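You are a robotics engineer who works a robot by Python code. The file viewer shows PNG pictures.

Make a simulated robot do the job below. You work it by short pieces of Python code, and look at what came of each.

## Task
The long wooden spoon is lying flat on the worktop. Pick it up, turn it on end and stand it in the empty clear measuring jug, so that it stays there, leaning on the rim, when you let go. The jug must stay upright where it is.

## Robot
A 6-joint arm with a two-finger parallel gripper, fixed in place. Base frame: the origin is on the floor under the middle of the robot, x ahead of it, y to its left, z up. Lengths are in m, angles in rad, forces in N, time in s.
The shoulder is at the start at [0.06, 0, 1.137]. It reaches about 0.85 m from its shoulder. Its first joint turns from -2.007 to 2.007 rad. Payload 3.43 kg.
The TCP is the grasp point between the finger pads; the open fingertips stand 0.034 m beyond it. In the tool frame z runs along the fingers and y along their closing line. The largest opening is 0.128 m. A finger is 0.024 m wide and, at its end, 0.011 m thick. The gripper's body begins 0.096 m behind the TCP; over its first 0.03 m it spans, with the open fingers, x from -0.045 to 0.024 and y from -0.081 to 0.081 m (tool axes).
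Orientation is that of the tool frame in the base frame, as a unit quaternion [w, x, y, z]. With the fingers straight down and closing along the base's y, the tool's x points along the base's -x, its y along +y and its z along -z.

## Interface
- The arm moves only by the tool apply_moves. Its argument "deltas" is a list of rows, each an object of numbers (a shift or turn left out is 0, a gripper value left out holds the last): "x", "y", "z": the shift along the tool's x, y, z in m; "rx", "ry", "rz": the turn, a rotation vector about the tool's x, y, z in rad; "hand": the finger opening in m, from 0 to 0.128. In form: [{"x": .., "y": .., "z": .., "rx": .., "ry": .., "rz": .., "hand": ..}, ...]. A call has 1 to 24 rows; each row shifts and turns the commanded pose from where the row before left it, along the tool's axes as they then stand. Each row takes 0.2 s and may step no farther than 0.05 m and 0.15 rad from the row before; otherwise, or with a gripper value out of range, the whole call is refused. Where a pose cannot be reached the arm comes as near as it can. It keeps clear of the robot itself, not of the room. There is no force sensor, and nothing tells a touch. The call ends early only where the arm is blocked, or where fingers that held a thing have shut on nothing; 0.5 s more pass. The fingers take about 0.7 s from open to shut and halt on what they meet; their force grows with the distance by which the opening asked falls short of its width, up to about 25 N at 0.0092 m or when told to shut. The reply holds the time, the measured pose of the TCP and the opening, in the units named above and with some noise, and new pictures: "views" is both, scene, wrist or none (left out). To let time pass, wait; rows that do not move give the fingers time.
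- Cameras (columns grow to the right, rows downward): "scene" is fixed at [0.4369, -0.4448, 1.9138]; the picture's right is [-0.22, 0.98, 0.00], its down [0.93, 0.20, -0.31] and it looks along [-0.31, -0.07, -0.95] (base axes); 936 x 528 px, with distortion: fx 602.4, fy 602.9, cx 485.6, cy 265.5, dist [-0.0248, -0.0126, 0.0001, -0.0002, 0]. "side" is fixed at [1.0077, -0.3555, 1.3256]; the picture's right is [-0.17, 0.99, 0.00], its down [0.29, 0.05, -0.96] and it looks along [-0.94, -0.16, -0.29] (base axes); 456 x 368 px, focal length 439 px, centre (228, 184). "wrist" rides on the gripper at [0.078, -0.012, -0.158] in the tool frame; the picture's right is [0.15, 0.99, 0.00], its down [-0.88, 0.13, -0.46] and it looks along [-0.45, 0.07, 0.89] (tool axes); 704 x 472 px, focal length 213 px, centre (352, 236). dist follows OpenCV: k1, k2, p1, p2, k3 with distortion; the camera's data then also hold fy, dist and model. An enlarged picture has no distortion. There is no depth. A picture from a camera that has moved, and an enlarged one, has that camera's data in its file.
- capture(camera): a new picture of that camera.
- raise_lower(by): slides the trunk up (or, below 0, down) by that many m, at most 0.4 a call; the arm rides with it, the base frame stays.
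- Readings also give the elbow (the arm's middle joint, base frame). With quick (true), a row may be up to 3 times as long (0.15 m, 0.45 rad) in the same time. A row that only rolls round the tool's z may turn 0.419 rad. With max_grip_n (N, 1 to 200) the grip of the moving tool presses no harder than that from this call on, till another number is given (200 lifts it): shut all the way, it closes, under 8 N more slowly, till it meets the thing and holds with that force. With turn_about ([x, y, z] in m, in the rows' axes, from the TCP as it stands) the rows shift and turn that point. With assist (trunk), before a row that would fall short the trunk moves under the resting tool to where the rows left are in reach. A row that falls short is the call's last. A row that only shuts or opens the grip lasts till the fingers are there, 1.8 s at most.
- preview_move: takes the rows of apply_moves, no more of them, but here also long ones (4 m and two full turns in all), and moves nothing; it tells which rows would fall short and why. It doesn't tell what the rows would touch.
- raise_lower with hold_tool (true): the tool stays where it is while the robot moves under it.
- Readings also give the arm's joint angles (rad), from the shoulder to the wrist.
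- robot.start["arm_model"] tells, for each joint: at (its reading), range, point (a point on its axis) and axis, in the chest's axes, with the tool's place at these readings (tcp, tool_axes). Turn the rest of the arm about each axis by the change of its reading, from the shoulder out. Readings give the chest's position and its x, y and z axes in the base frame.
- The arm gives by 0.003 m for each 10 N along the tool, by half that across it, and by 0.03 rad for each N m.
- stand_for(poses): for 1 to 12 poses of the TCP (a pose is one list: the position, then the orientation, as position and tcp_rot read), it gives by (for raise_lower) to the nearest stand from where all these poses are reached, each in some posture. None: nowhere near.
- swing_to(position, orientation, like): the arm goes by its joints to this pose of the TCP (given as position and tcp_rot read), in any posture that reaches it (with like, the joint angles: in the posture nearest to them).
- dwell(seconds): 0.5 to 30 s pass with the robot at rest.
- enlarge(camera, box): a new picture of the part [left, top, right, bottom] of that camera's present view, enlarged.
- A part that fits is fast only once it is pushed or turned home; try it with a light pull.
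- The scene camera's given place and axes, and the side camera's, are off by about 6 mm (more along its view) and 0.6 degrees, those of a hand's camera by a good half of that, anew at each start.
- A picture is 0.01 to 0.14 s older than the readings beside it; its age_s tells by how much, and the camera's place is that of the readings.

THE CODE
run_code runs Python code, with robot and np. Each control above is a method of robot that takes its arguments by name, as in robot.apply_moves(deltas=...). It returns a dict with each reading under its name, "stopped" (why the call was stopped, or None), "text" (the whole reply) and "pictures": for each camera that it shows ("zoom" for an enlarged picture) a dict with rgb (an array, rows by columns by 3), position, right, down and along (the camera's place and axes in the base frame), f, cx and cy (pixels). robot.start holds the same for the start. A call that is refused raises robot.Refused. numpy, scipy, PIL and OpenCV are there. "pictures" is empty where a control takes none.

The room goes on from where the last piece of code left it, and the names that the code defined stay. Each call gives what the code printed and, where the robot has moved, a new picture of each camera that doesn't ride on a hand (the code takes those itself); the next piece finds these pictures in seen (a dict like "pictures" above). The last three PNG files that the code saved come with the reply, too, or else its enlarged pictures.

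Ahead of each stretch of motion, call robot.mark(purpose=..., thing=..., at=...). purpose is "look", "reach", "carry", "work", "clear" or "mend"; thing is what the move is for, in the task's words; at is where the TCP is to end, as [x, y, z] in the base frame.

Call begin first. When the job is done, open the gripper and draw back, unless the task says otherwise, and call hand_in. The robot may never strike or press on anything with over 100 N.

Request:
begin()

```text
The code runs in /workdir/runs/start0.
clock: 0.0
position: [-0.0546, -0.3016, 1.3303]
tcp_rot: [0.0, 0.0, 1.0, 0.0]
width: 0.1281
joint angles: [1.934, 0.077, 0.0, 1.093, 0.0, 1.974, -1.934]
elbow: [0.0387, -0.0524, 1.4322]
trunk travel left (down, up): [-0.817, 0.173]
chest position: [0.0008, -0.0008, 1.1377]
chest axes: [[1.0, 0.0, 0.0], [0.0, 1.0, 0.0], [0.0, 0.0, 1.0]]
at 0 s; pictures: scene, side
```

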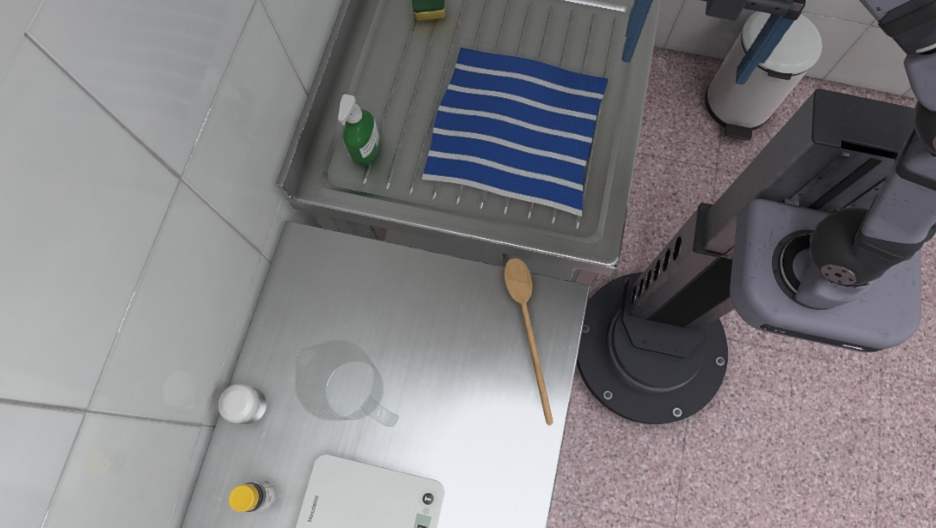

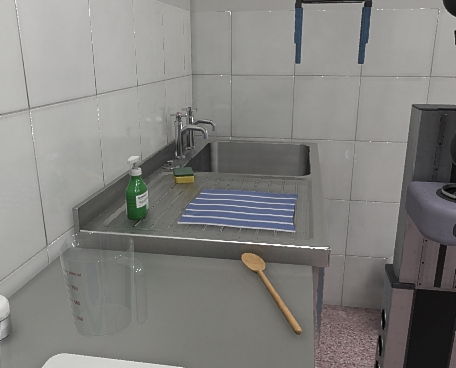

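```python
print(robot.start.keys())
print(robot.start['arm_model'])
for k,p in robot.start['pictures'].items():
    print(k,{a:b for a,b in p.items() if a!='rgb'})
from PIL import Image
Z={}
def enl(name,cam,box):
    r=robot.enlarge(camera=cam,box=box)
    p=r['pictures']['zoom']; Z[name]=p
    print(name,p['rgb'].shape,{a:b for a,b in p.items() if a!='rgb'})
    Image.fromarray(p['rgb']).save(name+'.png')
enl('sc_spoon','scene',[430,245,630,440])
enl('sc_jug','scene',[275,320,425,440])
enl('sd_jug','side',[35,215,175,355])
```

```text
dict_keys(['stopped', 'text', 'clock', 'position', 'tcp_rot', 'width', 'joint angles', 'elbow', 'trunk travel left (down, up)', 'chest position', 'chest axes', 'pictures', 'arm_model'])
{'at': [1.93382, 0.07645, 0.0, 1.0917, 0.0, 1.97327, -1.934], 'range': [[-1.95477, 1.95477], [-0.31416, 2.70526], [0.0, 0.0], [0.03491, 2.56563], [-2.86234, 2.86234], [-2.00713, 2.00713], [-3.00197, 3.00197]], 'point': [[0.06, 0.0, -0.1], [0.06, 0.0, 0.0], [0.0576, -0.0064, 0.0888], [0.0396, -0.0538, 0.2935], [0.0128, -0.1244, 0.3637], [-0.0546, -0.3016, 0.4444], [-0.0546, -0.3016, 0.3744]], 'axis': [[0.0, 0.0, -1.0], [0.9348, -0.3551, 0.0], [0.0, 0.0, 0.0], [0.9348, -0.3551, 0.0], [-0.3267, -0.8601, 0.3919], [0.9348, -0.3551, 0.0], [-0.0001, -0.0001, -1.0]], 'slides': [False, False, False, False, False, False, False], 'tcp': [-0.0546, -0.3016, 0.1934], 'tool_axes': [[-1.0, -0.0001, 0.0001], [-0.0001, 1.0, -0.0001], [-0.0001, -0.0001, -1.0]]}
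scene {'position': array([ 0.4369, -0.4448,  1.9138]), 'right': array([-0.2152,  0.9766,  0.    ]), 'down': array([ 0.9271,  0.2043, -0.3143]), 'along': array([-0.307 , -0.0677, -0.9493]), 'f': 602.4, 'cx': 485.6, 'cy': 265.5, 'fy': 602.9, 'dist': array([-0.0248, -0.0126,  0.0001, -0.0002,  0.    ]), 'model': 'radial', 'age_s': 0.108}
wrist {'position': array([-0.1321, -0.3137,  1.4889]), 'right': array([-1.469e-01,  9.891e-01, -9.000e-04]), 'down': array([0.8802, 0.1311, 0.4563]), 'along': array([ 0.4515,  0.0662, -0.8899]), 'f': 212.8, 'cx': 352.0, 'cy': 236.0, 'age_s': 0.109}
side {'position': array([ 1.0077, -0.3555,  1.3256]), 'right': array([-0.1695,  0.9855,  0.    ]), 'down': array([ 0.2871,  0.0494, -0.9566]), 'along': array([-0.9428, -0.1622, -0.2913]), 'f': 439.3, 'cx': 228.0, 'cy': 184.0, 'age_s': 0.119}
sc_spoon (526, 936, 3) {'position': array([ 0.4369, -0.4448,  1.9138]), 'right': array([-0.2152,  0.9766,  0.    ]), 'down': array([ 0.9271,  0.2043, -0.3143]), 'along': array([-0.307 , -0.0677, -0.9493]), 'f': 1620.0, 'cx': 347.9, 'cy': 55.0, 'age_s': 0.108}
sc_jug (526, 936, 3) {'position': array([ 0.4369, -0.4448,  1.9138]), 'right': array([-0.2152,  0.9766,  0.    ]), 'down': array([ 0.9271,  0.2043, -0.3143]), 'along': array([-0.307 , -0.0677, -0.9493]), 'f': 2621.5, 'cx': 1060.6, 'cy': -237.1, 'age_s': 0.108}
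sd_jug (368, 456, 3) {'position': array([ 1.0077, -0.3555,  1.3256]), 'right': array([-0.1695,  0.9855,  0.    ]), 'down': array([ 0.2871,  0.0494, -0.9566]), 'along': array([-0.9428, -0.1622, -0.2913]), 'f': 1154.8, 'cx': 551.3, 'cy': -81.5, 'age_s': 0.119}
at 0 s; pictures: sc_spoon.png, sc_jug.png, sd_jug.png
```

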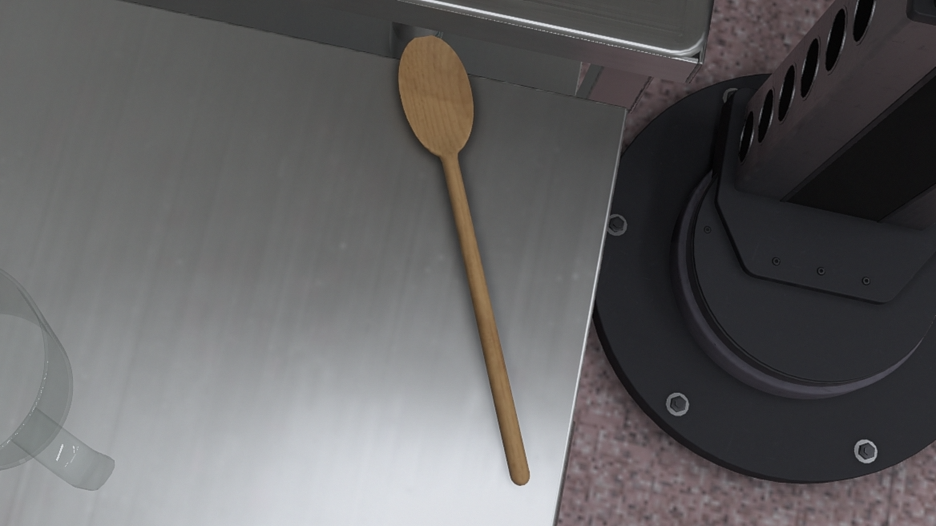

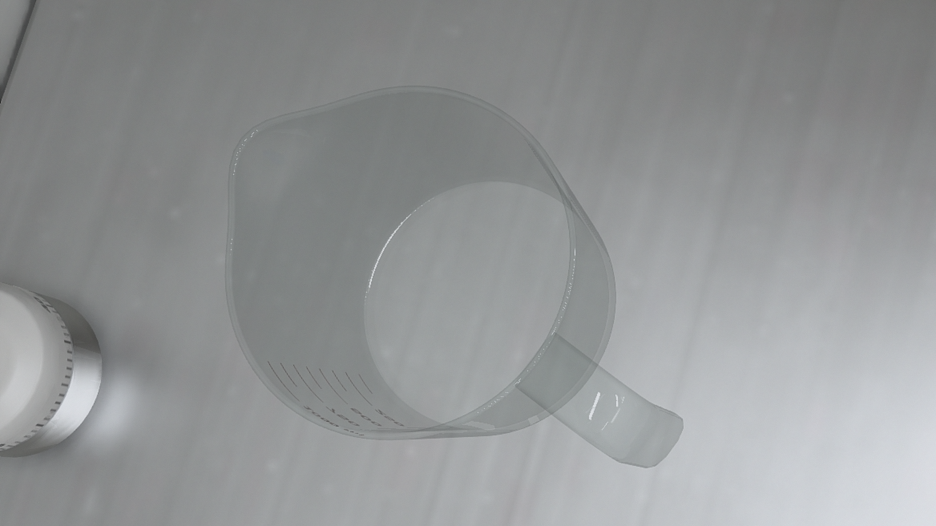

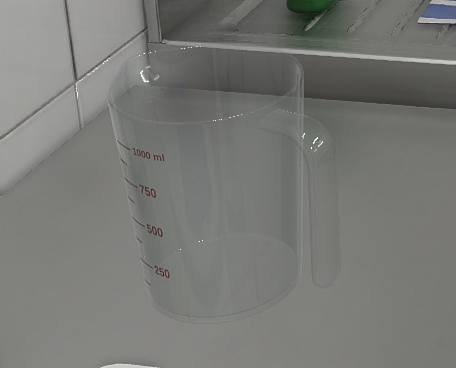

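```python
enl('sd_spoon','side',[220,240,330,345])
r=robot.capture(camera='wrist'); w0=r['pictures']['wrist']; Image.fromarray(w0['rgb']).save('w0.png')
enl('sd_bowl','side',[225,235,301,297])
```

```text
sd_spoon (368, 456, 3) {'position': array([ 1.0077, -0.3555,  1.3256]), 'right': array([-0.1695,  0.9855,  0.    ]), 'down': array([ 0.2871,  0.0494, -0.9566]), 'along': array([-0.9428, -0.1622, -0.2913]), 'f': 1539.7, 'cx': 63.3, 'cy': -196.3, 'age_s': 0.119}
sd_bowl (368, 456, 3) {'position': array([ 1.0077, -0.3555,  1.3256]), 'right': array([-0.1695,  0.9855,  0.    ]), 'down': array([ 0.2871,  0.0494, -0.9566]), 'along': array([-0.9428, -0.1622, -0.2913]), 'f': 2607.6, 'cx': 20.3, 'cy': -302.7, 'age_s': 0.119}
at 0 s; pictures: sd_spoon.png, w0.png, sd_bowl.png
```

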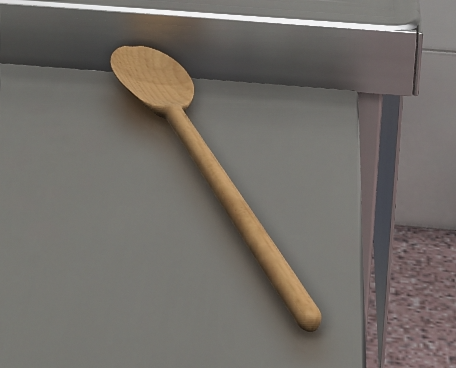

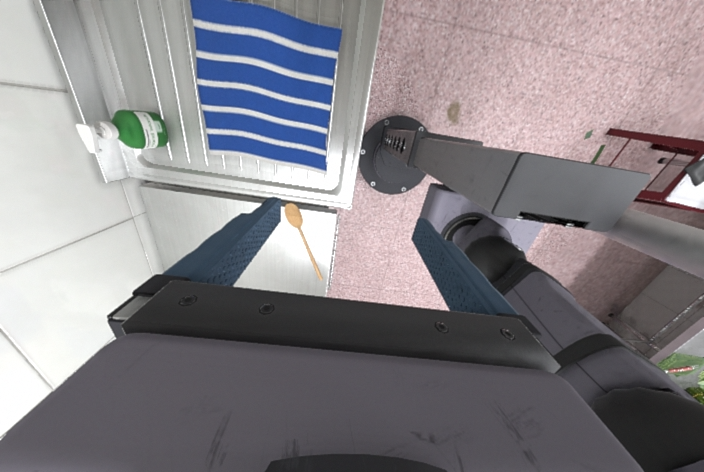

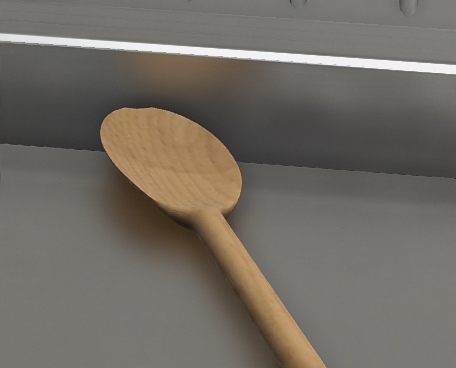

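```python
import cv2
from scipy.spatial.transform import Rotation as Rot, Slerp
from scipy.optimize import least_squares
np.set_printoptions(precision=4,suppress=True,linewidth=150)
def ray(p,u,v):
    x=(u-p['cx'])/p['f']; y=(v-p['cy'])/p.get('fy',p['f'])
    if 'dist' in p:
        K=np.array([[p['f'],0,p['cx']],[0,p['fy'],p['cy']],[0,0,1]])
        x,y=cv2.undistortPoints(np.array([[[u,v]]],float),K,np.array(p['dist']))[0,0]
    d=x*np.array(p['right'])+y*np.array(p['down'])+np.array(p['along'])
    return np.array(p['position']),d/np.linalg.norm(d)
def tri(*obs):
    A=np.zeros((3,3));b=np.zeros(3);rs=[ray(*o) for o in obs]
    for o,d in rs:
        M=np.eye(3)-np.outer(d,d);A+=M;b+=M@o
    X=np.linalg.solve(A,b)
    return X,[round(float(np.linalg.norm(np.cross(X-o,d))),4) for o,d in rs]
def onz(p,u,v,z):
    o,d=ray(p,u,v);return o+d*(z-o[2])/d[2]
def proj(p,X):
    X=np.atleast_2d(X)-p['position'];z=X@p['along'];x=X@p['right']/z;y=X@p['down']/z
    if 'dist' in p:
        r2=x*x+y*y;k=1+p['dist'][0]*r2+p['dist'][1]*r2*r2;x=x*k;y=y*k
    return np.c_[p['cx']+p['f']*x,p['cy']+p.get('fy',p['f'])*y]
S0=robot.start['pictures']
print('handle end ctr',tri((Z['sc_spoon'],519.5,476),(Z['sd_spoon'],309,318)), tri((Z['sc_spoon'],519.5,476),(Z['sd_spoon'],309,318),(w0,322,278)))
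print('neck',tri((Z['sc_spoon'],449,156),(Z['sd_spoon'],174,112)),tri((Z['sc_spoon'],449,156),(Z['sd_spoon'],174,112),(w0,298.5,227)))
print('tip',tri((Z['sc_spoon'],423,37),(Z['sd_bowl'],124,108)),tri((Z['sc_spoon'],423,37),(Z['sd_bowl'],124,108),(w0,288,203)))
print('table corner',tri((Z['sc_spoon'],627,109),(Z['sd_spoon'],357,93)),tri((Z['sc_spoon'],627,109),(Z['sd_spoon'],357,93),(w0,337,213)))
print('jug handle top',tri((Z['sc_jug'],538,361),(Z['sd_jug'],274,113)))
print('jug bottom ctr',tri((Z['sc_jug'],489,305),(Z['sd_jug'],225,277)))
print('spout',tri((Z['sc_jug'],243,137),(Z['sd_jug'],141,51)))
```

```text
handle end ctr (array([ 0.3461, -0.3505,  0.8627]), [0.0037, 0.0037]) (array([ 0.3552, -0.3507,  0.8757]), [0.0091, 0.0063, 0.0062])
neck (array([ 0.1524, -0.4357,  0.8652]), [0.0026, 0.0026]) (array([ 0.1643, -0.4365,  0.8783]), [0.008, 0.0074, 0.0067])
tip (array([ 0.076 , -0.4731,  0.8703]), [0.0011, 0.0011]) (array([ 0.0886, -0.472 ,  0.8823]), [0.0082, 0.0053, 0.0058])
table corner (array([ 0.0919, -0.3236,  0.8569]), [0.003, 0.003]) (array([ 0.104 , -0.3249,  0.8688]), [0.0084, 0.006, 0.0056])
jug handle top (array([ 0.3897, -0.6383,  0.9981]), [0.0001, 0.0001])
jug bottom ctr (array([ 0.3659, -0.6937,  0.857 ]), [0.0005, 0.0005])
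spout (array([ 0.3387, -0.7557,  1.0099]), [0.0011, 0.0011])
at 0 s; pictures: none, as the robot has not moved
```

```python
enl('sc_fing','scene',[600,0,800,110])
enl('sd_fing','side',[285,0,380,75])
enl('w_fing','wrist',[255,150,455,290])
```

```text
sc_fing (526, 936, 3) {'position': array([ 0.4369, -0.4448,  1.9138]), 'right': array([-0.2152,  0.9766,  0.    ]), 'down': array([ 0.9271,  0.2043, -0.3143]), 'along': array([-0.307 , -0.0677, -0.9493]), 'f': 2755.8, 'cx': -524.8, 'cy': 1235.4, 'age_s': 0.108}
sd_fing (368, 456, 3) {'position': array([ 1.0077, -0.3555,  1.3256]), 'right': array([-0.1695,  0.9855,  0.    ]), 'down': array([ 0.2871,  0.0494, -0.9566]), 'along': array([-0.9428, -0.1622, -0.2913]), 'f': 2108.7, 'cx': -273.6, 'cy': 883.2, 'age_s': 0.119}
w_fing (472, 704, 3) {'position': array([-0.1321, -0.3137,  1.4889]), 'right': array([-0.1469,  0.9891, -0.0009]), 'down': array([0.8802, 0.1311, 0.4563]), 'along': array([ 0.4515,  0.0662, -0.8899]), 'f': 717.4, 'cx': 341.9, 'cy': 289.9, 'age_s': 0.109}
at 0 s; pictures: sc_fing.png, sd_fing.png, w_fing.png
```

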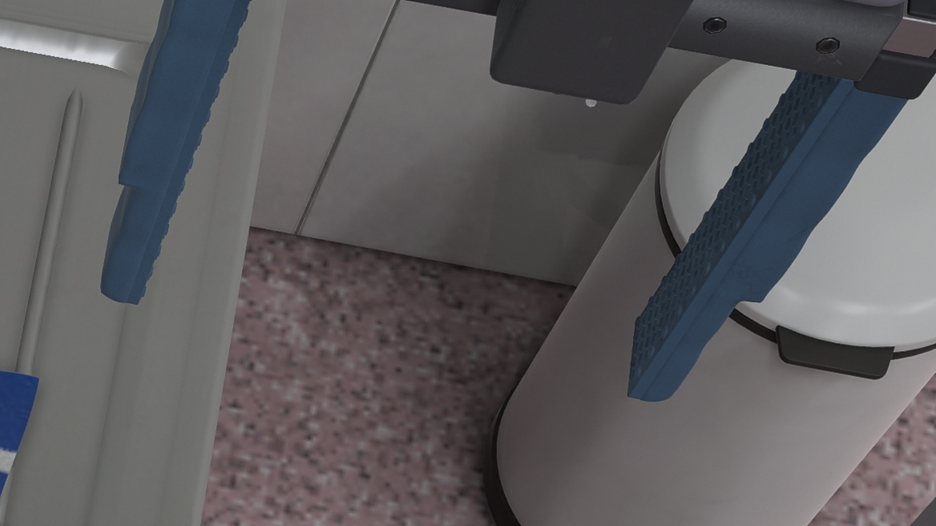

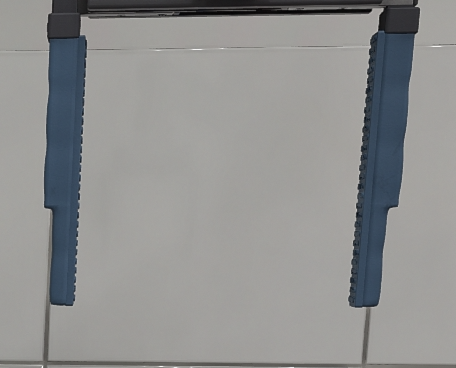

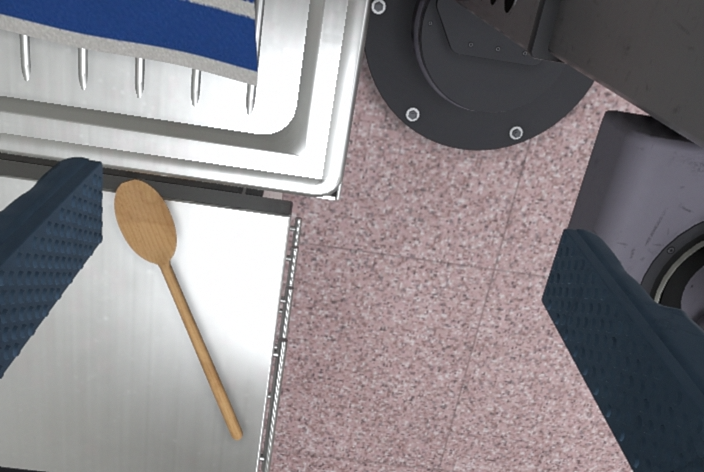

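```python
enl('sc_tow','scene',[330,30,660,230])
enl('sd_tow','side',[170,160,335,275])
enl('w_tow','wrist',[120,0,440,220])
```

```text
sc_tow (526, 936, 3) {'position': array([ 0.4369, -0.4448,  1.9138]), 'right': array([-0.2152,  0.9766,  0.    ]), 'down': array([ 0.9271,  0.2043, -0.3143]), 'along': array([-0.307 , -0.0677, -0.9493]), 'f': 1571.6, 'cx': 443.0, 'cy': 618.1, 'age_s': 0.108}
sd_tow (368, 456, 3) {'position': array([ 1.0077, -0.3555,  1.3256]), 'right': array([-0.1695,  0.9855,  0.    ]), 'down': array([ 0.2871,  0.0494, -0.9566]), 'along': array([-0.9428, -0.1622, -0.2913]), 'f': 1214.1, 'cx': 160.3, 'cy': 91.4, 'age_s': 0.119}
w_tow (472, 704, 3) {'position': array([-0.1321, -0.3137,  1.4889]), 'right': array([-0.1469,  0.9891, -0.0009]), 'down': array([0.8802, 0.1311, 0.4563]), 'along': array([ 0.4515,  0.0662, -0.8899]), 'f': 456.6, 'cx': 506.5, 'cy': 506.3, 'age_s': 0.109}
at 0 s; pictures: sc_tow.png, sd_tow.png, w_tow.png
```

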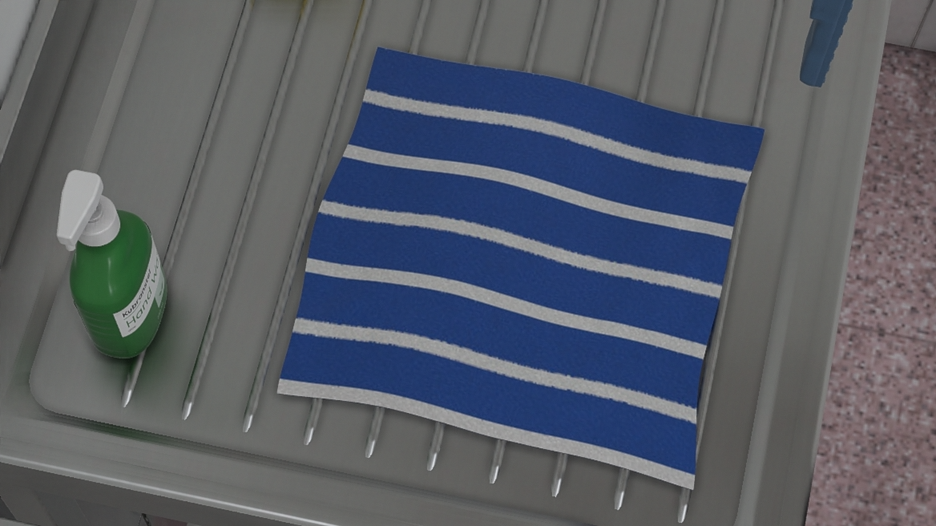

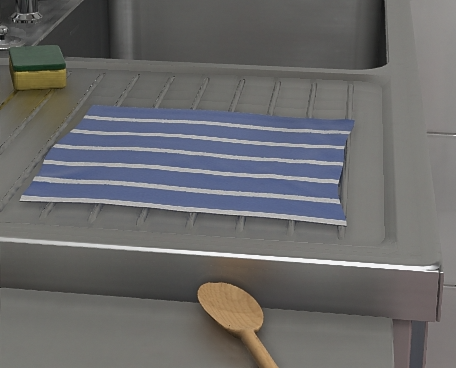

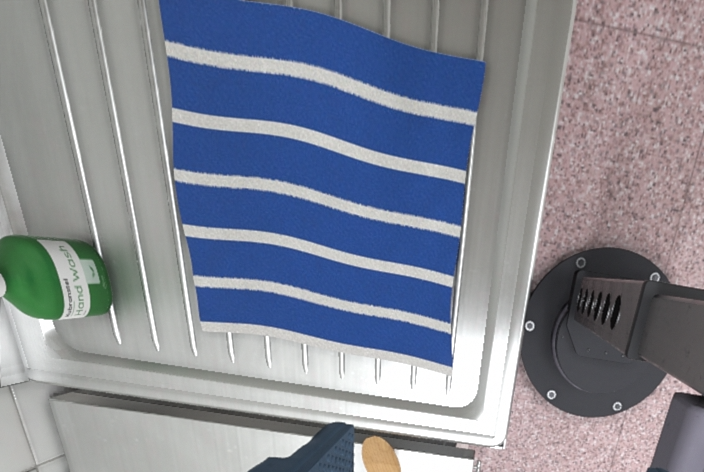

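```python
def q2R(q): return Rot.from_quat([q[1],q[2],q[3],q[0]]).as_matrix()
def R2q(R):
    x,y,z,w=Rot.from_matrix(R).as_quat();return [w,x,y,z]
P0=np.array(robot.start['position']);R0=q2R(robot.start['tcp_rot'])
Z['scene']=S0['scene'];Z['side']=S0['side'];Z['w0']=w0
toolR={k:R0 for k in ['w0','w_fing','w_tow']}
def camof(n): return 0 if n.startswith('sc') else 1 if n.startswith('s') else 2
def corr(n,c,p=None,Rt=None):
    p=dict(Z[n] if p is None else p);i=camof(n);t=c[6*i:6*i+3];w=c[6*i+3:6*i+6]
    if i==2:
        Rt=toolR[n] if Rt is None else Rt;t=Rt@t;w=Rt@w
    Rm=Rot.from_rotvec(w).as_matrix()
    p['position']=p['position']+t
    for k in ['right','down','along']:p[k]=Rm@p[k]
    return p
obs={
'tfr':[('sc_tow',764,129),('sd_tow',354,120.5),('w_tow',485,62.5)],
'tnr':[('sc_tow',693,490),('sd_tow',346,225),('w_fing',256,83)],
'tnl':[('sc_tow',277.5,393),('sd_tow',20,200.5),('w_tow',202,331)],
'tfl':[('sc_tow',378.5,47),('sd_tow',93,106)],
's1l':[('sc_tow',365,96),('w_tow',165.5,48),('sd_tow',85,117)],
's1r':[('sc_tow',750,176.5),('w_tow',476,119),('sd_tow',350,132.5)],
'b1':[('sc_spoon',677.5,404.5),('w_fing',413,115)],
'b2':[('sc_spoon',865.5,451),('w_fing',516.5,133)],
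'b3':[('sc_spoon',616,224.5),('w_fing',378.5,6.5)],
'tc':[('sc_spoon',627,109),('sd_spoon',357,93),('w_fing',290,216)],
'tl':[('scene',287,222),('w_tow',50,398)],
'hend':[('sc_spoon',519.5,476),('sd_spoon',309,318),('w_fing',237,434)],
'neck':[('sc_spoon',449,156),('sd_spoon',174,112),('w_fing',165,265)],
'tip':[('sc_spoon',423,37),('sd_bowl',124,108),('w_fing',128,181)],
'jh':[('sc_jug',538,361),('sd_jug',274,113)],
'jb':[('sc_jug',489,305),('sd_jug',225,277)],
'js':[('sc_jug',243,137),('sd_jug',141,51)],
}
fobs=[('w_fing',1,-1,102,162),('w_fing',-1,-1,102,240),('w_fing',1,1,565,230),('w_fing',-1,1,542,299),
('sc_fing',-1,1,629,396),('sc_fing',1,1,636,319),('sc_fing',-1,-1,139,304),('sd_fing',-1,-1,74,305),('sd_fing',-1,1,355,306)]
def BA():
    names=list(obs)
    X0=np.array([tri(*[(Z[n],u,v) for n,u,v in obs[k]])[0] for k in names])
    def res(x):
        c=x[:18];hw,hg=x[18:20];X=x[20:].reshape(-1,3);r=[]
        C={n:corr(n,c) for n in Z if camof(n)<2 or n in toolR}
        for k,Xi in zip(names,X):
            for n,u,v in obs[k]:
                r+=list((proj(C[n],Xi)[0]-[u,v])/(3 if k in('jh','jb','js','tip','neck') else 1.0))
        for n,sx,sy,u,v in fobs:
            r+=list((proj(C[n],P0+R0@[sx*hw,sy*hg,0.034])[0]-[u,v])/2.5)
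        r+=list(c/np.array(([0.005]*3+[0.007]*3)*2+[0.0025]*3+[0.004]*3))
        r+=[(hw-0.012)/0.001,(hg-0.065)/0.001]
        r+=[(X[names.index('tc'),2]-X[names.index('tl'),2])/0.001]
        return np.array(r)
    s=least_squares(res,np.r_[np.zeros(18),0.012,0.065,X0.ravel()],loss='soft_l1',x_scale=0.003)
    cov=np.linalg.inv(s.jac.T@s.jac);sd=np.sqrt(np.diag(cov))
    print(s.cost,s.x[:18].reshape(3,6),s.x[18:20])
    X=dict(zip(names,s.x[20:].reshape(-1,3)))
    for k,e in zip(names,sd[20:].reshape(-1,3)):print(k,X[k],e)
    print(np.round(s.fun,1))
    return s.x[:18],X
cc,X=BA()
```

```text
13.59025143037945 [[ 0.0049  0.0068  0.0038  0.0002 -0.0103  0.0009]
 [-0.0009 -0.0032 -0.0019 -0.0027  0.0018 -0.0057]
 [ 0.0007  0.0025  0.0046 -0.0031  0.0002 -0.0031]] [0.0116 0.0646]
tfr [-0.3076 -0.3574  0.8975] [0.0023 0.0015 0.0027]
tnr [-0.008  -0.3605  0.8957] [0.0017 0.0013 0.0023]
tnl [-0.0156 -0.6627  0.8976] [0.0018 0.0021 0.0025]
tfl [-0.318  -0.6594  0.8962] [0.0032 0.0023 0.0032]
s1l [-0.2719 -0.6591  0.8976] [0.0024 0.0022 0.0028]
s1r [-0.264  -0.3611  0.8978] [0.0021 0.0015 0.0026]
b1 [ 0.1846 -0.1168  0.051 ] [0.0041 0.0042 0.0112]
b2 [0.1895 0.0975 0.049 ] [0.0043 0.0049 0.0115]
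b3 [-0.0045 -0.2194  0.0516] [0.0041 0.0039 0.0116]
tc [ 0.1113 -0.3209  0.8676] [0.0016 0.0014 0.0022]
tl [ 0.1096 -0.8968  0.8674] [0.0026 0.0037 0.0024]
hend [ 0.3628 -0.3478  0.8751] [0.0022 0.0018 0.0024]
neck [ 0.1722 -0.431   0.8774] [0.0026 0.0019 0.003 ]
tip [ 0.0956 -0.4686  0.8809] [0.0023 0.0029 0.0026]
jh [ 0.4046 -0.6302  1.0074] [0.0025 0.0024 0.0032]
jb [ 0.3825 -0.6837  0.8718] [0.0027 0.0027 0.0038]
js [ 0.3541 -0.7471  1.0191] [0.0026 0.0029 0.0034]
[-0.1  0.3  0.1 -0.2  0.  -0.2 -0.3 -2.   0.1  0.6  0.4  1.  -0.3 -0.   0.1 -0.1  0.4 -0.  -0.2 -0.   0.2  0.  -0.1 -0.3  0.4  0.2 -0.3 -0.1  0.1
  0.5 -0.2 -0.4  0.1 -0.2  0.1  0.  -0.2 -0.1  0.2  0.  -0.3 -0.1 -0.  -0.   0.   0.   0.1  0.3 -0.2 -0.1  0.1 -0.3 -0.2 -0.8  0.2  0.3  0.4  0.1
 -0.2 -0.  -0.2 -0.1  0.2  0.5 -0.1 -0.2 -0.2 -0.5 -1.8 -0.1  1.7  0.1 -1.4  0.1 -0.1  0.   0.2  0.  -0.2  0.   0.4  0.1  0.5 -0.1 -1.7 -0.2 -0.1
 -0.1 -0.1  0.1 -0.  -0.7  0.1  0.4 -0.1 -0.6  0.3  0.7  0.2  0.2 -0.1  0.2  0.   0.   1.   1.4  0.8  0.  -1.5  0.1 -0.2 -0.6 -0.4 -0.4  0.3 -0.8
  0.3  1.   1.9 -0.8  0.1 -0.8 -0.4 -0.4  0.1]
at 0 s; pictures: none, as the robot has not moved
```

```python
def fitc(obsl,x0):
    def res(x):
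        r=[]
        th=np.linspace(0,2*np.pi,1441);C=np.c_[x[0]+x[3]*np.cos(th),x[1]+x[3]*np.sin(th),np.full_like(th,x[2])]
        for n,pts in obsl:
            uv=proj(corr(n,cc),C)
            for p in pts:r.append(np.min(np.linalg.norm(uv-p,axis=1)))
        return np.array(r)
    s=least_squares(res,x0,x_scale=0.01,diff_step=1e-4);print(s.x,np.round(s.fun,1));return s.x
rimobs=[('sc_jug',[(414,86),(470,96),(520,126),(560,184),(576,250),(562,325),(520,387),(470,419),(400,434),(340,428),(280,397),(240,342),(226,280)]),('sd_jug',[(108,100),(125,117),(165,123),(220,120),(270,107),(295,90),(303,72),(280,53),(230,48)])]
botobs=[('sc_jug',[(490,181),(420,205),(378,262),(364,315),(385,381),(430,420),(550,195),(605,270),(611,310),(598,360)]),('sd_jug',[(165,258),(200,242),(245,234),(280,242),(296,268),(275,298),(225,317),(180,315),(154,290)])]
rim=fitc(rimobs,[0.38,-0.684,1.02,0.058]);bot=fitc(botobs,[0.38,-0.684,0.872,0.05])
c=corr('sc_spoon',cc)
for a,b in [((508,465),(527.5,465)),((442,165),(458,163)),((473,310),(491,307)),((401,103),(471,86))]:
    print(np.linalg.norm(onz(c,*a,0.876)-onz(c,*b,0.876)))
cs=corr('scene',cc)
print('scale',onz(cs,320,455,0.888),onz(cs,445,483,0.888),'salt',onz(cs,238,403,0.95),'wall',onz(cs,212,428,0.868))
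AM=robot.start['arm_model']
def FK(q,all=False):
    T=np.eye(4);pts=[]
    for i in range(7):
        a=np.array(AM['axis'][i]);p=np.array(AM['point'][i])
        pts.append((T@np.r_[p,1])[:3])
        if np.linalg.norm(a)<.5:continue
        Rm=Rot.from_rotvec(a/np.linalg.norm(a)*(q[i]-AM['at'][i])).as_matrix()
        M=np.eye(4);M[:3,:3]=Rm;M[:3,3]=p-Rm@p;T=T@M
    P=(T@np.r_[AM['tcp'],1])[:3];R=T[:3,:3]@np.array(AM['tool_axes']).T
    return (P,R,np.array(pts)) if all else (P,R)
idx=[0,1,3,4,5,6];rg=np.array(AM['range'])
def IK(P,R,q0,cz=1.137):
    def f(x):
        q=np.zeros(7);q[idx]=x;p,r=FK(q)
        return np.r_[p+[0,0,cz]-P,0.3*Rot.from_matrix(r@R.T).as_rotvec()]
    s=least_squares(f,np.clip(np.array(q0)[idx],rg[idx,0]+1e-4,rg[idx,1]-1e-4),bounds=(rg[idx,0],rg[idx,1]))
    q=np.zeros(7);q[idx]=s.x;return q,np.linalg.norm(s.fun)
```

```text
[ 0.3819 -0.6836  1.0136  0.0593] [0.8 0.3 0.9 2.7 0.3 2.8 4.  1.1 3.3 2.5 0.3 0.9 1.6 0.5 0.7 2.  1.8 0.  0.6 0.4 1.1 2.7]
[ 0.3826 -0.6832  0.8748  0.048 ] [1.1 1.9 1.7 0.9 0.2 0.3 0.2 2.1 1.2 3.  2.1 0.7 0.3 1.8 3.6 0.6 0.5 0.1 3.2]
0.012173544189565018
0.0106833341433643
0.011775602818590464
0.04854173653899155
scale [ 0.497  -0.7058  0.888 ] [ 0.4943 -0.4957  0.888 ] salt [ 0.4471 -0.84    0.95  ] wall [ 0.497  -0.9038  0.868 ]
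at 0 s; pictures: none, as the robot has not moved
```

```python
J=np.array([0.382,-0.6835]);zt=0.868
d=X['neck']-X['hend'];d[2]=0;d/=np.linalg.norm(d)
Rg=np.c_[d,np.cross([0,0,-1],d),[0,0,-1]]
Pg=X['hend']+0.068*d;Pg[2]=zt+0.036
qg,e=IK(Pg,Rg,robot.start['joint angles']);print(Pg,qg,e)
def Rsp(psi,lam,phi):
    psi,lam,phi=np.radians([psi,lam,phi])
    t=np.array([np.cos(psi),np.sin(psi),0]);r=np.array([np.sin(psi),-np.cos(psi),0]);h=np.array([0,0,1.])
    x=-np.sin(lam)*t-np.cos(lam)*h;z0=np.cos(lam)*t-np.sin(lam)*h
    z=np.cos(phi)*z0+np.sin(phi)*r
    return np.c_[x,np.cross(z,x),z],t
tipT=np.array([0.225,0,0.024])
for psi in [0,24,45]:
  for phi in [30,40,50,60,70,80]:
    out=[]
    q=np.array([1.1,1.2,0,0.8,-1.3,0.7,0])
    for lam,off,z in [(12,-0.005,1.045),(20,-0.02,0.95),(32,-0.038,0.877)]:
        R,t=Rsp(psi,lam,phi);P=np.r_[J,z]+off*t-R@tipT
        q,e=IK(P,R,q);out.append(str(np.round(q[idx],2))+' %.3f'%e)
    print(psi,phi,*out)
```

```text
[ 0.3005 -0.375   0.904 ] [ 1.0006  0.6636  0.      1.7134  0.0001  0.7646 -1.4123] 3.3037880921396276e-10
0 30 [ 1.34  0.92  0.68 -1.79 -0.81  1.59] 0.000 [ 1.29  0.97  0.83 -1.77 -0.72  1.39] 0.000 [ 1.22  1.1   0.74 -2.02 -0.61  1.49] 0.000
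0 40 [ 1.27  0.74  1.02 -1.56 -0.55  1.33] 0.000 [ 1.23  0.83  1.11 -1.43 -0.49  1.04] 0.000 [ 1.15  0.97  1.04 -1.59 -0.34  1.06] 0.000
0 50 [ 1.19  0.66  1.19 -1.16 -0.33  0.93] 0.000 [ 1.15  0.77  1.26 -0.81 -0.33  0.45] 0.000 [ 1.08  0.93  1.18 -0.56 -0.22  0.06] 0.000
0 60 [ 1.1   0.63  1.27 -0.17 -0.22 -0.02] 0.000 [ 1.06  0.76  1.33  0.04 -0.35 -0.34] 0.000 [ 1.    0.94  1.24  0.33 -0.35 -0.78] 0.000
0 70 [ 1.    0.65  1.26 -2.42  0.35  2.27] 0.000 [ 0.97  0.8   1.31 -2.55  0.49  2.31] 0.000 [ 0.92  1.    1.2  -2.44  0.55  2.05] 0.000
0 80 [ 0.92  0.72  1.17 -2.06  0.55  1.94] 0.000 [ 0.89  0.88  1.22 -2.23  0.67  2.04] 0.000 [ 0.85  1.11  1.08 -2.22  0.74  1.87] 0.000
24 30 [ 1.42  1.19  0.23  1.36  1.24 -1.48] 0.048 [ 1.38  1.29  0.23  1.25  1.22 -1.61] 0.032 [ 1.31  1.37  0.23  1.07  1.13 -1.69] 0.020
24 40 [ 1.4   1.17  0.23 -1.82 -1.12  1.69] 0.014 [ 1.36  1.17  0.47 -1.83 -1.05  1.41] 0.000 [ 1.29  1.13  0.73 -1.88 -0.88  1.15] 0.000
24 50 [ 1.36  0.88  0.79 -1.66 -0.89  1.38] 0.000 [ 1.32  0.91  1.01 -1.55 -0.81  1.03] 0.000 [ 1.25  0.97  1.1  -1.5  -0.67  0.75] 0.000
24 60 [ 1.3   0.71  1.12 -1.4  -0.67  1.1 ] 0.000 [ 1.26  0.79  1.27 -1.18 -0.65  0.67] 0.000 [ 1.19  0.9   1.32 -0.99 -0.58  0.27] 0.000
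24 70 [ 1.22  0.62  1.3  -1.01 -0.49  0.72] 0.000 [ 1.18  0.74  1.42 -0.7  -0.58  0.24] 0.000 [ 1.12  0.88  1.44 -0.46 -0.61 -0.19] 0.000
24 80 [ 1.13  0.59  1.4  -0.38 -0.41  0.14] 0.000 [ 1.09  0.73  1.5  -0.19 -0.61 -0.2 ] 0.000 [ 1.04  0.91  1.48 -0.05 -0.73 -0.52] 0.000
45 30 [ 1.45  1.21  0.23  1.43  1.49 -1.58] 0.111 [ 1.42  1.31  0.23  1.29  1.47 -1.74] 0.089 [ 1.36  1.37  0.23  1.11  1.4  -1.9 ] 0.065
45 40 [ 1.45  1.21  0.23  1.42  1.39 -1.57] 0.074 [ 1.42  1.31  0.23  1.31  1.38 -1.75] 0.052 [ 1.37  1.39  0.23  1.16  1.31 -1.92] 0.029
45 50 [ 1.44  1.2   0.23  1.41  1.28 -1.56] 0.038 [ 1.41  1.32  0.23  1.34  1.27 -1.76] 0.016 [ 1.36  1.25  0.54  1.29  1.14 -2.12] 0.000
45 60 [ 1.42  1.19  0.23 -1.75 -1.17  1.59] 0.003 [ 1.39  1.04  0.8  -1.62 -1.08  1.05] 0.000 [ 1.34  1.04  1.04 -1.55 -0.95  0.64] 0.000
45 70 [ 1.38  0.83  0.95 -1.51 -0.94  1.17] 0.000 [ 1.35  0.87  1.17 -1.34 -0.92  0.73] 0.000 [ 1.3   0.95  1.3  -1.19 -0.88  0.29] 0.000
45 80 [ 1.32  0.68  1.23 -1.24 -0.76  0.89] 0.000 [ 1.29  0.78  1.4  -1.   -0.83  0.42] 0.000 [ 1.24  0.92  1.47 -0.81 -0.89 -0.03] 0.000
at 0 s; pictures: none, as the robot has not moved
```

```python
cmd=[P0.copy(),R0.copy()]
def rows_for(poses,hands=None):
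    P,R=cmd;rows=[]
    for i,(p,r) in enumerate(poses):
        dp=R.T@(p-P);rv=Rot.from_matrix(R.T@r).as_rotvec()
        row=dict(zip(['x','y','z','rx','ry','rz'],map(float,np.r_[dp,rv])))
        if hands is not None and hands[i] is not None:row['hand']=float(hands[i])
        rows.append(row);P,R=p,r
    return rows
def mx(rows): return max(np.linalg.norm([r['x'],r['y'],r['z']]) for r in rows),max(np.linalg.norm([r['rx'],r['ry'],r['rz']]) for r in rows)
def go(poses,hands=None,**kw):
    global last
    rows=rows_for(poses,hands);last=robot.apply_moves(deltas=rows,**kw)
    cmd[0],cmd[1]=poses[-1][0].copy(),poses[-1][1].copy()
    print(last['text']);print('err',np.array(last['position'])-cmd[0],Rot.from_matrix(q2R(last['tcp_rot'])@cmd[1].T).as_rotvec())
    return last
def ease(n,k=3):
    v=np.array([min(1,(i+1)/(k+.5),(n-i)/(k+.5)) for i in range(n)]);return np.cumsum(v)/v.sum()
def bez(C,s):
    from math import comb
    u=np.linspace(0,1,400)[:,None];n=len(C)-1
    B=sum(comb(n,i)*u**i*(1-u)**(n-i)*np.array(C[i]) for i in range(n+1))
    L=np.r_[0,np.cumsum(np.linalg.norm(np.diff(B,axis=0),axis=1))]
    return np.c_[[np.interp(np.array(s)*L[-1],L,B[:,k]) for k in range(3)]].T
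def sl(Ra,Rb,s): return Ra@Rot.from_rotvec(s*Rot.from_matrix(Ra.T@Rb).as_rotvec()).as_matrix()
Ppre=Pg+[0,0,0.055]
s=ease(17)
pts=bez([P0,P0+[0.17,-0.04,-0.05],Ppre+[0,0,0.17],Ppre],s)
poses=[(p,sl(R0,Rg,min(1,si/0.9))) for p,si in zip(pts,s)]
hands=[0.128+(0.05-0.128)*min(1,(i+1)/13) for i in range(len(s))]
rows=rows_for(poses,hands);print(mx(rows))
pv=robot.preview_move(deltas=rows);print(pv['text'])
q=robot.start['joint angles']
for p,r in poses:
    q,e=IK(p,r,q);print(p,q[idx],round(e,4))
```

```text
(np.float64(0.03824847279399732), np.float64(0.03169288345462326))
every row is in reach
[-0.0444 -0.304   1.3272] [ 1.9016  0.0651  1.1176  0.0001  1.9589 -1.9107] 0.0
[-0.0242 -0.3087  1.3203] [ 1.837   0.0459  1.1659  0.0001  1.9298 -1.8642] 0.0
[ 0.0057 -0.3154  1.3086] [ 1.7413  0.0255  1.2324  0.0001  1.8837 -1.7957] 0.0
[ 0.0397 -0.3229  1.2928] [ 1.6335  0.0142  1.3014  0.0001  1.8259 -1.7196] 0.0
[ 0.0728 -0.33    1.275 ] [ 1.532   0.0156  1.3618  0.0001  1.7641 -1.6498] 0.0
[ 0.1048 -0.3367  1.2551] [ 1.4385  0.0291  1.4141  0.0001  1.6984 -1.588 ] 0.0
[ 0.1356 -0.343   1.2333] [ 1.3539  0.0536  1.4588  0.0001  1.6292 -1.5351] 0.0
[ 0.1649 -0.349   1.2095] [ 1.2787  0.0881  1.4966  0.0001  1.5569 -1.4915] 0.0
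[ 0.1927 -0.3545  1.1838] [ 1.2127  0.1314  1.5284  0.0001  1.4818 -1.4573] 0.0
[ 0.2184 -0.3595  1.156 ] [ 1.1558  0.1824  1.5551  0.0001  1.4041 -1.432 ] 0.0
[ 0.2418 -0.364   1.126 ] [ 1.1076  0.2399  1.5779  0.0001  1.3238 -1.4156] 0.0
[ 0.2623 -0.3679  1.094 ] [ 1.0681  0.3025  1.5984  0.0001  1.2406 -1.4078] 0.0
[ 0.2791 -0.3711  1.0598] [ 1.0373  0.3689  1.6184  0.0001  1.1542 -1.4087] 0.0
[ 0.2916 -0.3734  1.0238] [ 1.0155  0.4375  1.64    0.0001  1.0641 -1.4186] 0.0
[ 0.2982 -0.3746  0.9917] [ 1.0044  0.4968  1.6612  0.0001  0.9836 -1.4161] 0.0
[ 0.3002 -0.375   0.9699] [ 1.001   0.5361  1.6772  0.0001  0.9283 -1.4127] 0.0
[ 0.3005 -0.375   0.959 ] [ 1.0006  0.5556  1.6858  0.0001  0.9002 -1.4123] 0.0
at 0 s; pictures: scene, side
```

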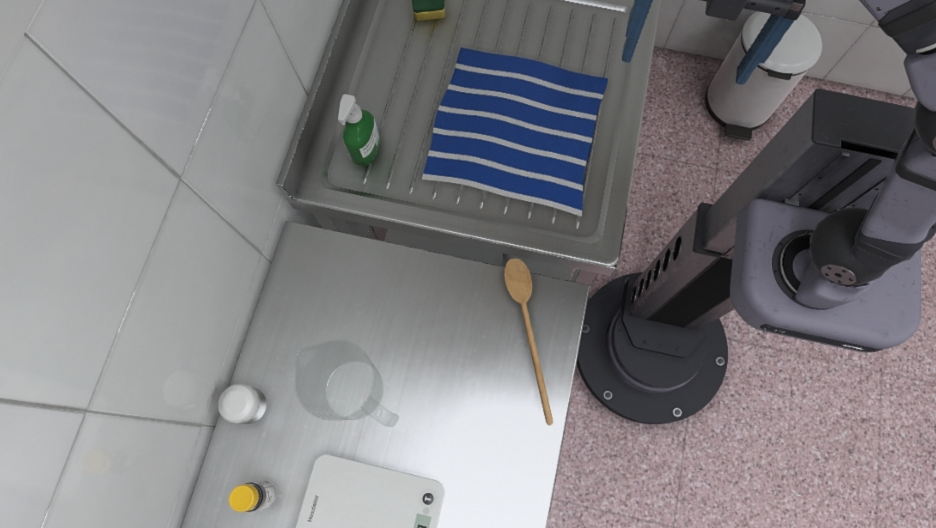

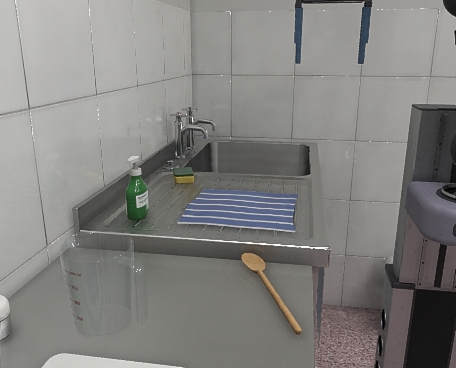

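```python
robot.mark(purpose='reach',thing='long wooden spoon',at=[float(v) for v in Pg])
r1=go(poses,hands,views='wrist')
P1=np.array(r1['position']);R1=q2R(r1['tcp_rot'])
Z['w1']=r1['pictures']['wrist'];toolR['w1']=R1;Image.fromarray(Z['w1']['rgb']).save('w1.png')
enl('w1z','wrist',[250,0,480,320]);toolR['w1z']=R1
enl('sd1','side',[230,245,330,340])
```

```text
clock: 3.8
position: [0.301, -0.3748, 0.961]
tcp_rot: [0.002, -0.203, 0.979, 0.002]
width: 0.0504
joint angles: [1.002, 0.555, 0.0, 1.682, 0.003, 0.906, -1.414]
elbow: [0.1573, -0.1553, 1.3704]
joints allow a turn about the tool's z of: [4.363, -1.571]
trunk travel left (down, up): [-0.817, 0.173]
chest position: [0.0009, -0.0009, 1.1377]
chest axes: [[1.0, 0.0, -0.0001], [0.0, 1.0, 0.0001], [0.0001, -0.0001, 1.0]]
err [0.0005 0.0002 0.002 ] [ 0.0047 -0.0031 -0.0026]
w1z (472, 704, 3) {'position': array([ 0.2341, -0.4162,  1.1171]), 'right': array([-0.5284,  0.8489,  0.0018]), 'down': array([0.7549, 0.4689, 0.4586]), 'along': array([ 0.3884,  0.2437, -0.8887]), 'f': 313.9, 'cx': 332.8, 'cy': 348.1, 'age_s': 0.131}
sd1 (368, 456, 3) {'position': array([ 1.0077, -0.3555,  1.3256]), 'right': array([-0.1695,  0.9855,  0.    ]), 'down': array([ 0.2871,  0.0494, -0.9566]), 'along': array([-0.9428, -0.1622, -0.2913]), 'f': 1701.8, 'cx': 26.6, 'cy': -236.3, 'age_s': 0.107}
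at 4 s; pictures: scene, side, w1.png, w1z.png, sd1.png
```

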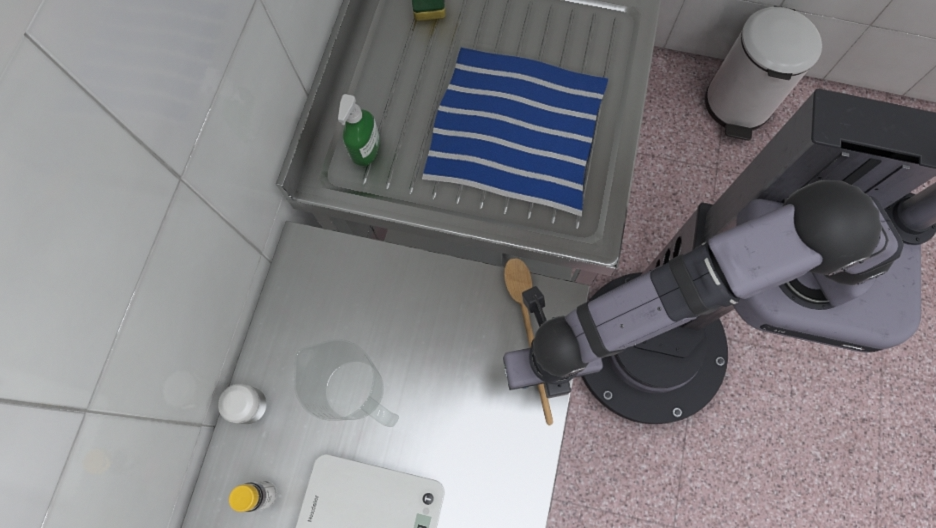

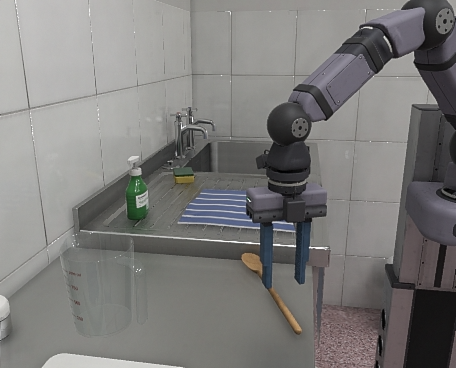

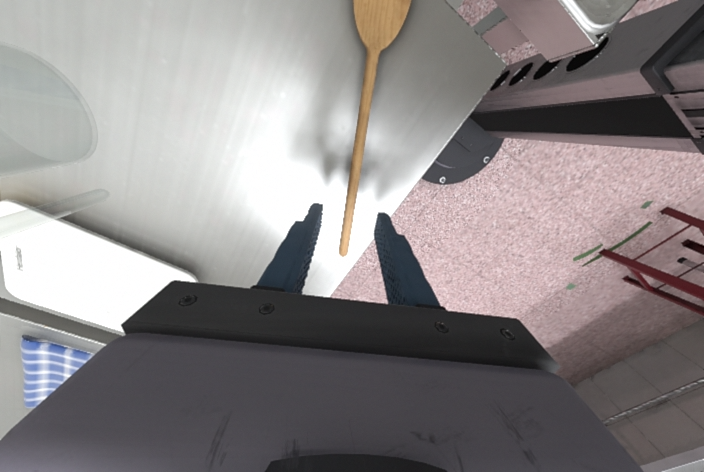

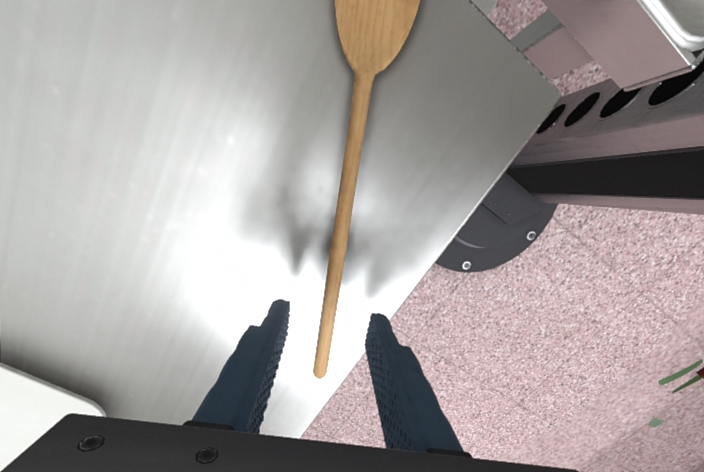

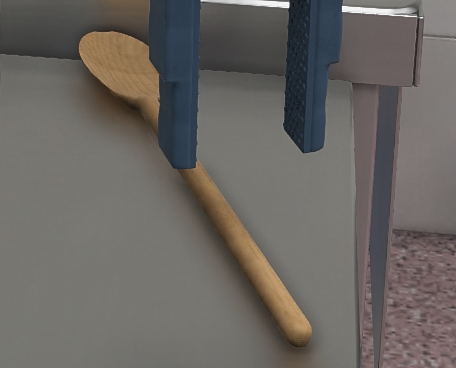

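```python
obs['hend'].append(('w1z',320,371.5));obs['neck'].append(('w1z',364.5,74));obs['tc'].append(('w1z',562,97))
obs['b1'].append(('w1z',467,266));obs['b2'].append(('w1z',531.5,236))
f2=[('sd1',P1,R1,0.0504,-1,1,304,153),('sd1',P1,R1,0.0504,1,1,284,128),('sd1',P1,R1,0.0504,-1,-1,195.5,167.5)]
fo=[(n,P0,R0,0.128,sx,sy,u,v) for n,sx,sy,u,v in fobs]+f2
def BA():
    names=list(obs)
    X0=np.array([tri(*[(Z[n],u,v) for n,u,v in obs[k]])[0] for k in names])
    def res(x):
        c=x[:18];hw,hg=x[18:20];X=x[20:].reshape(-1,3);r=[]
        C={n:corr(n,c) for n in Z if camof(n)<2 or n in toolR}
        for k,Xi in zip(names,X):
            for n,u,v in obs[k]:
                r+=list((proj(C[n],Xi)[0]-[u,v])/(3 if k in('jh','jb','js','tip','neck') else 1.0))
        r+=list(c/np.array(([0.005]*3+[0.007]*3)*2+[0.0025]*3+[0.004]*3))
        r+=[(hw-0.012)/0.001,(hg-0.001)/0.001]
        r+=[(X[names.index('tc'),2]-X[names.index('tl'),2])/0.001]
        for n,P,R,w,sx,sy,u,v in fo:
            r+=list((proj(C[n],P+R@[sx*hw,sy*(w/2+hg),0.034])[0]-[u,v])/2.0)
        return np.array(r)
    s=least_squares(res,np.r_[np.zeros(18),0.012,0.001,X0.ravel()],loss='soft_l1',x_scale=0.003)
    cov=np.linalg.inv(s.jac.T@s.jac);sd=np.sqrt(np.diag(cov))
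    print(s.cost,s.x[:18].reshape(3,6),s.x[18:20])
    X=dict(zip(names,s.x[20:].reshape(-1,3)))
    for k,e in zip(names,sd[20:].reshape(-1,3)):print(k,X[k],e)
    print(np.round(s.fun,1))
    return s.x[:18],X
cc,X=BA()
for k in ['hend','neck','tip']:print(k,R1.T@(X[k]-P1))
rim=fitc(rimobs,[0.38,-0.684,1.02,0.058]);bot=fitc(botobs,[0.38,-0.684,0.872,0.05])
print(robot.capture(camera='wrist')['text'])
```

```text
192.78947762451108 [[ 0.0101  0.005   0.0028  0.0049 -0.0055  0.004 ]
 [-0.0001 -0.0001 -0.0033  0.0006  0.0031 -0.0028]
 [ 0.0013  0.0013  0.0029 -0.0073  0.0011 -0.0061]] [0.0118 0.001 ]
tfr [-0.3093 -0.3566  0.8975] [0.0018 0.0015 0.0022]
tnr [-0.0087 -0.3589  0.8953] [0.0015 0.001  0.0014]
tnl [-0.0154 -0.6615  0.8962] [0.0014 0.0012 0.0016]
tfl [-0.3193 -0.6594  0.8948] [0.0027 0.0019 0.0027]
s1l [-0.2724 -0.6589  0.8965] [0.0018 0.0017 0.0021]
s1r [-0.2656 -0.3602  0.8977] [0.0017 0.0014 0.002 ]
b1 [ 0.181  -0.1118  0.0615] [0.0031 0.003  0.0096]
b2 [0.1846 0.1016 0.0587] [0.0033 0.0037 0.01  ]
b3 [-0.0073 -0.2148  0.0603] [0.0031 0.003  0.0098]
tc [ 0.1114 -0.3186  0.8672] [0.0011 0.0008 0.001 ]
tl [ 0.1103 -0.8944  0.867 ] [0.0023 0.0021 0.0014]
hend [ 0.3626 -0.345   0.8743] [0.0009 0.0006 0.0009]
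neck [ 0.1719 -0.429   0.8766] [0.0015 0.0011 0.0024]
tip [ 0.0955 -0.4668  0.8801] [0.002  0.0025 0.0017]
jh [ 0.4061 -0.6277  1.0061] [0.0015 0.0013 0.0025]
jb [ 0.3835 -0.6808  0.87  ] [0.0018 0.0015 0.0029]
js [ 0.3561 -0.7448  1.0175] [0.0018 0.0018 0.0028]
[ -0.3   0.7   0.1  -0.5   0.2  -0.4  -0.5  -1.9   0.1   0.6   0.6   1.   -0.3  -0.2  -0.1  -0.2   0.9   0.1  -0.1  -0.    0.1   0.   -0.1  -0.2
   0.6   0.1  -0.4  -0.2  -0.1   0.8  -0.1  -0.6   0.2  -0.4   0.6   0.   -0.1   0.3 -47.3 -37.7   0.3  -0.4  -0.2  -0.2 -63.2  29.3   0.    0.
  -0.   -0.   -0.    1.3   0.1   0.3   0.2   0.2   0.1  -1.4  -0.1  -1.4   0.1   0.6   0.4  -0.1  -0.   -0.   -0.1  -0.7  -0.6   0.4   0.1   0.3
  -0.2  -0.3  -0.1  -0.6   0.    0.2  -1.8  -0.1   1.7   0.1  -1.3   0.   -0.1   0.    0.2   0.   -0.3   0.    0.5   0.1   0.5  -0.1  -1.8  -0.2
   2.    1.    0.6   0.7  -0.8   0.6  -0.   -0.   -0.7   0.1   0.4  -0.4   0.5   0.5   1.1  -1.8   0.3  -1.5  -0.2  -0.    0.2   0.3  -0.1   0.2
   0.4  -0.4  -0.8  -0.4   0.9  -0.   -0.2   0.6   1.1   0.   -0.6  -0.8   0.2   0.2   0.5  -0.2  -0.2   0.    0.1  -0.2  -0.3]
hend [-0.0679  0.0026  0.087 ]
neck [0.1404 0.0013 0.0838]
tip [ 0.2255 -0.003   0.0799]
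[ 0.3836 -0.6812  1.0121  0.0593] [0.9 0.4 0.9 2.9 0.1 2.7 4.  1.2 3.1 2.4 0.4 0.8 1.4 0.4 0.8 1.9 1.8 0.2 0.7 0.2 0.9 2.6]
[ 0.3835 -0.6804  0.873   0.048 ] [1.1 1.8 1.9 0.7 0.3 0.3 0.3 2.1 1.3 3.2 2.2 0.6 0.2 1.7 3.8 0.8 0.5 0.3 2.9]
taken
at 4 s; pictures: none, as the robot has not moved
```

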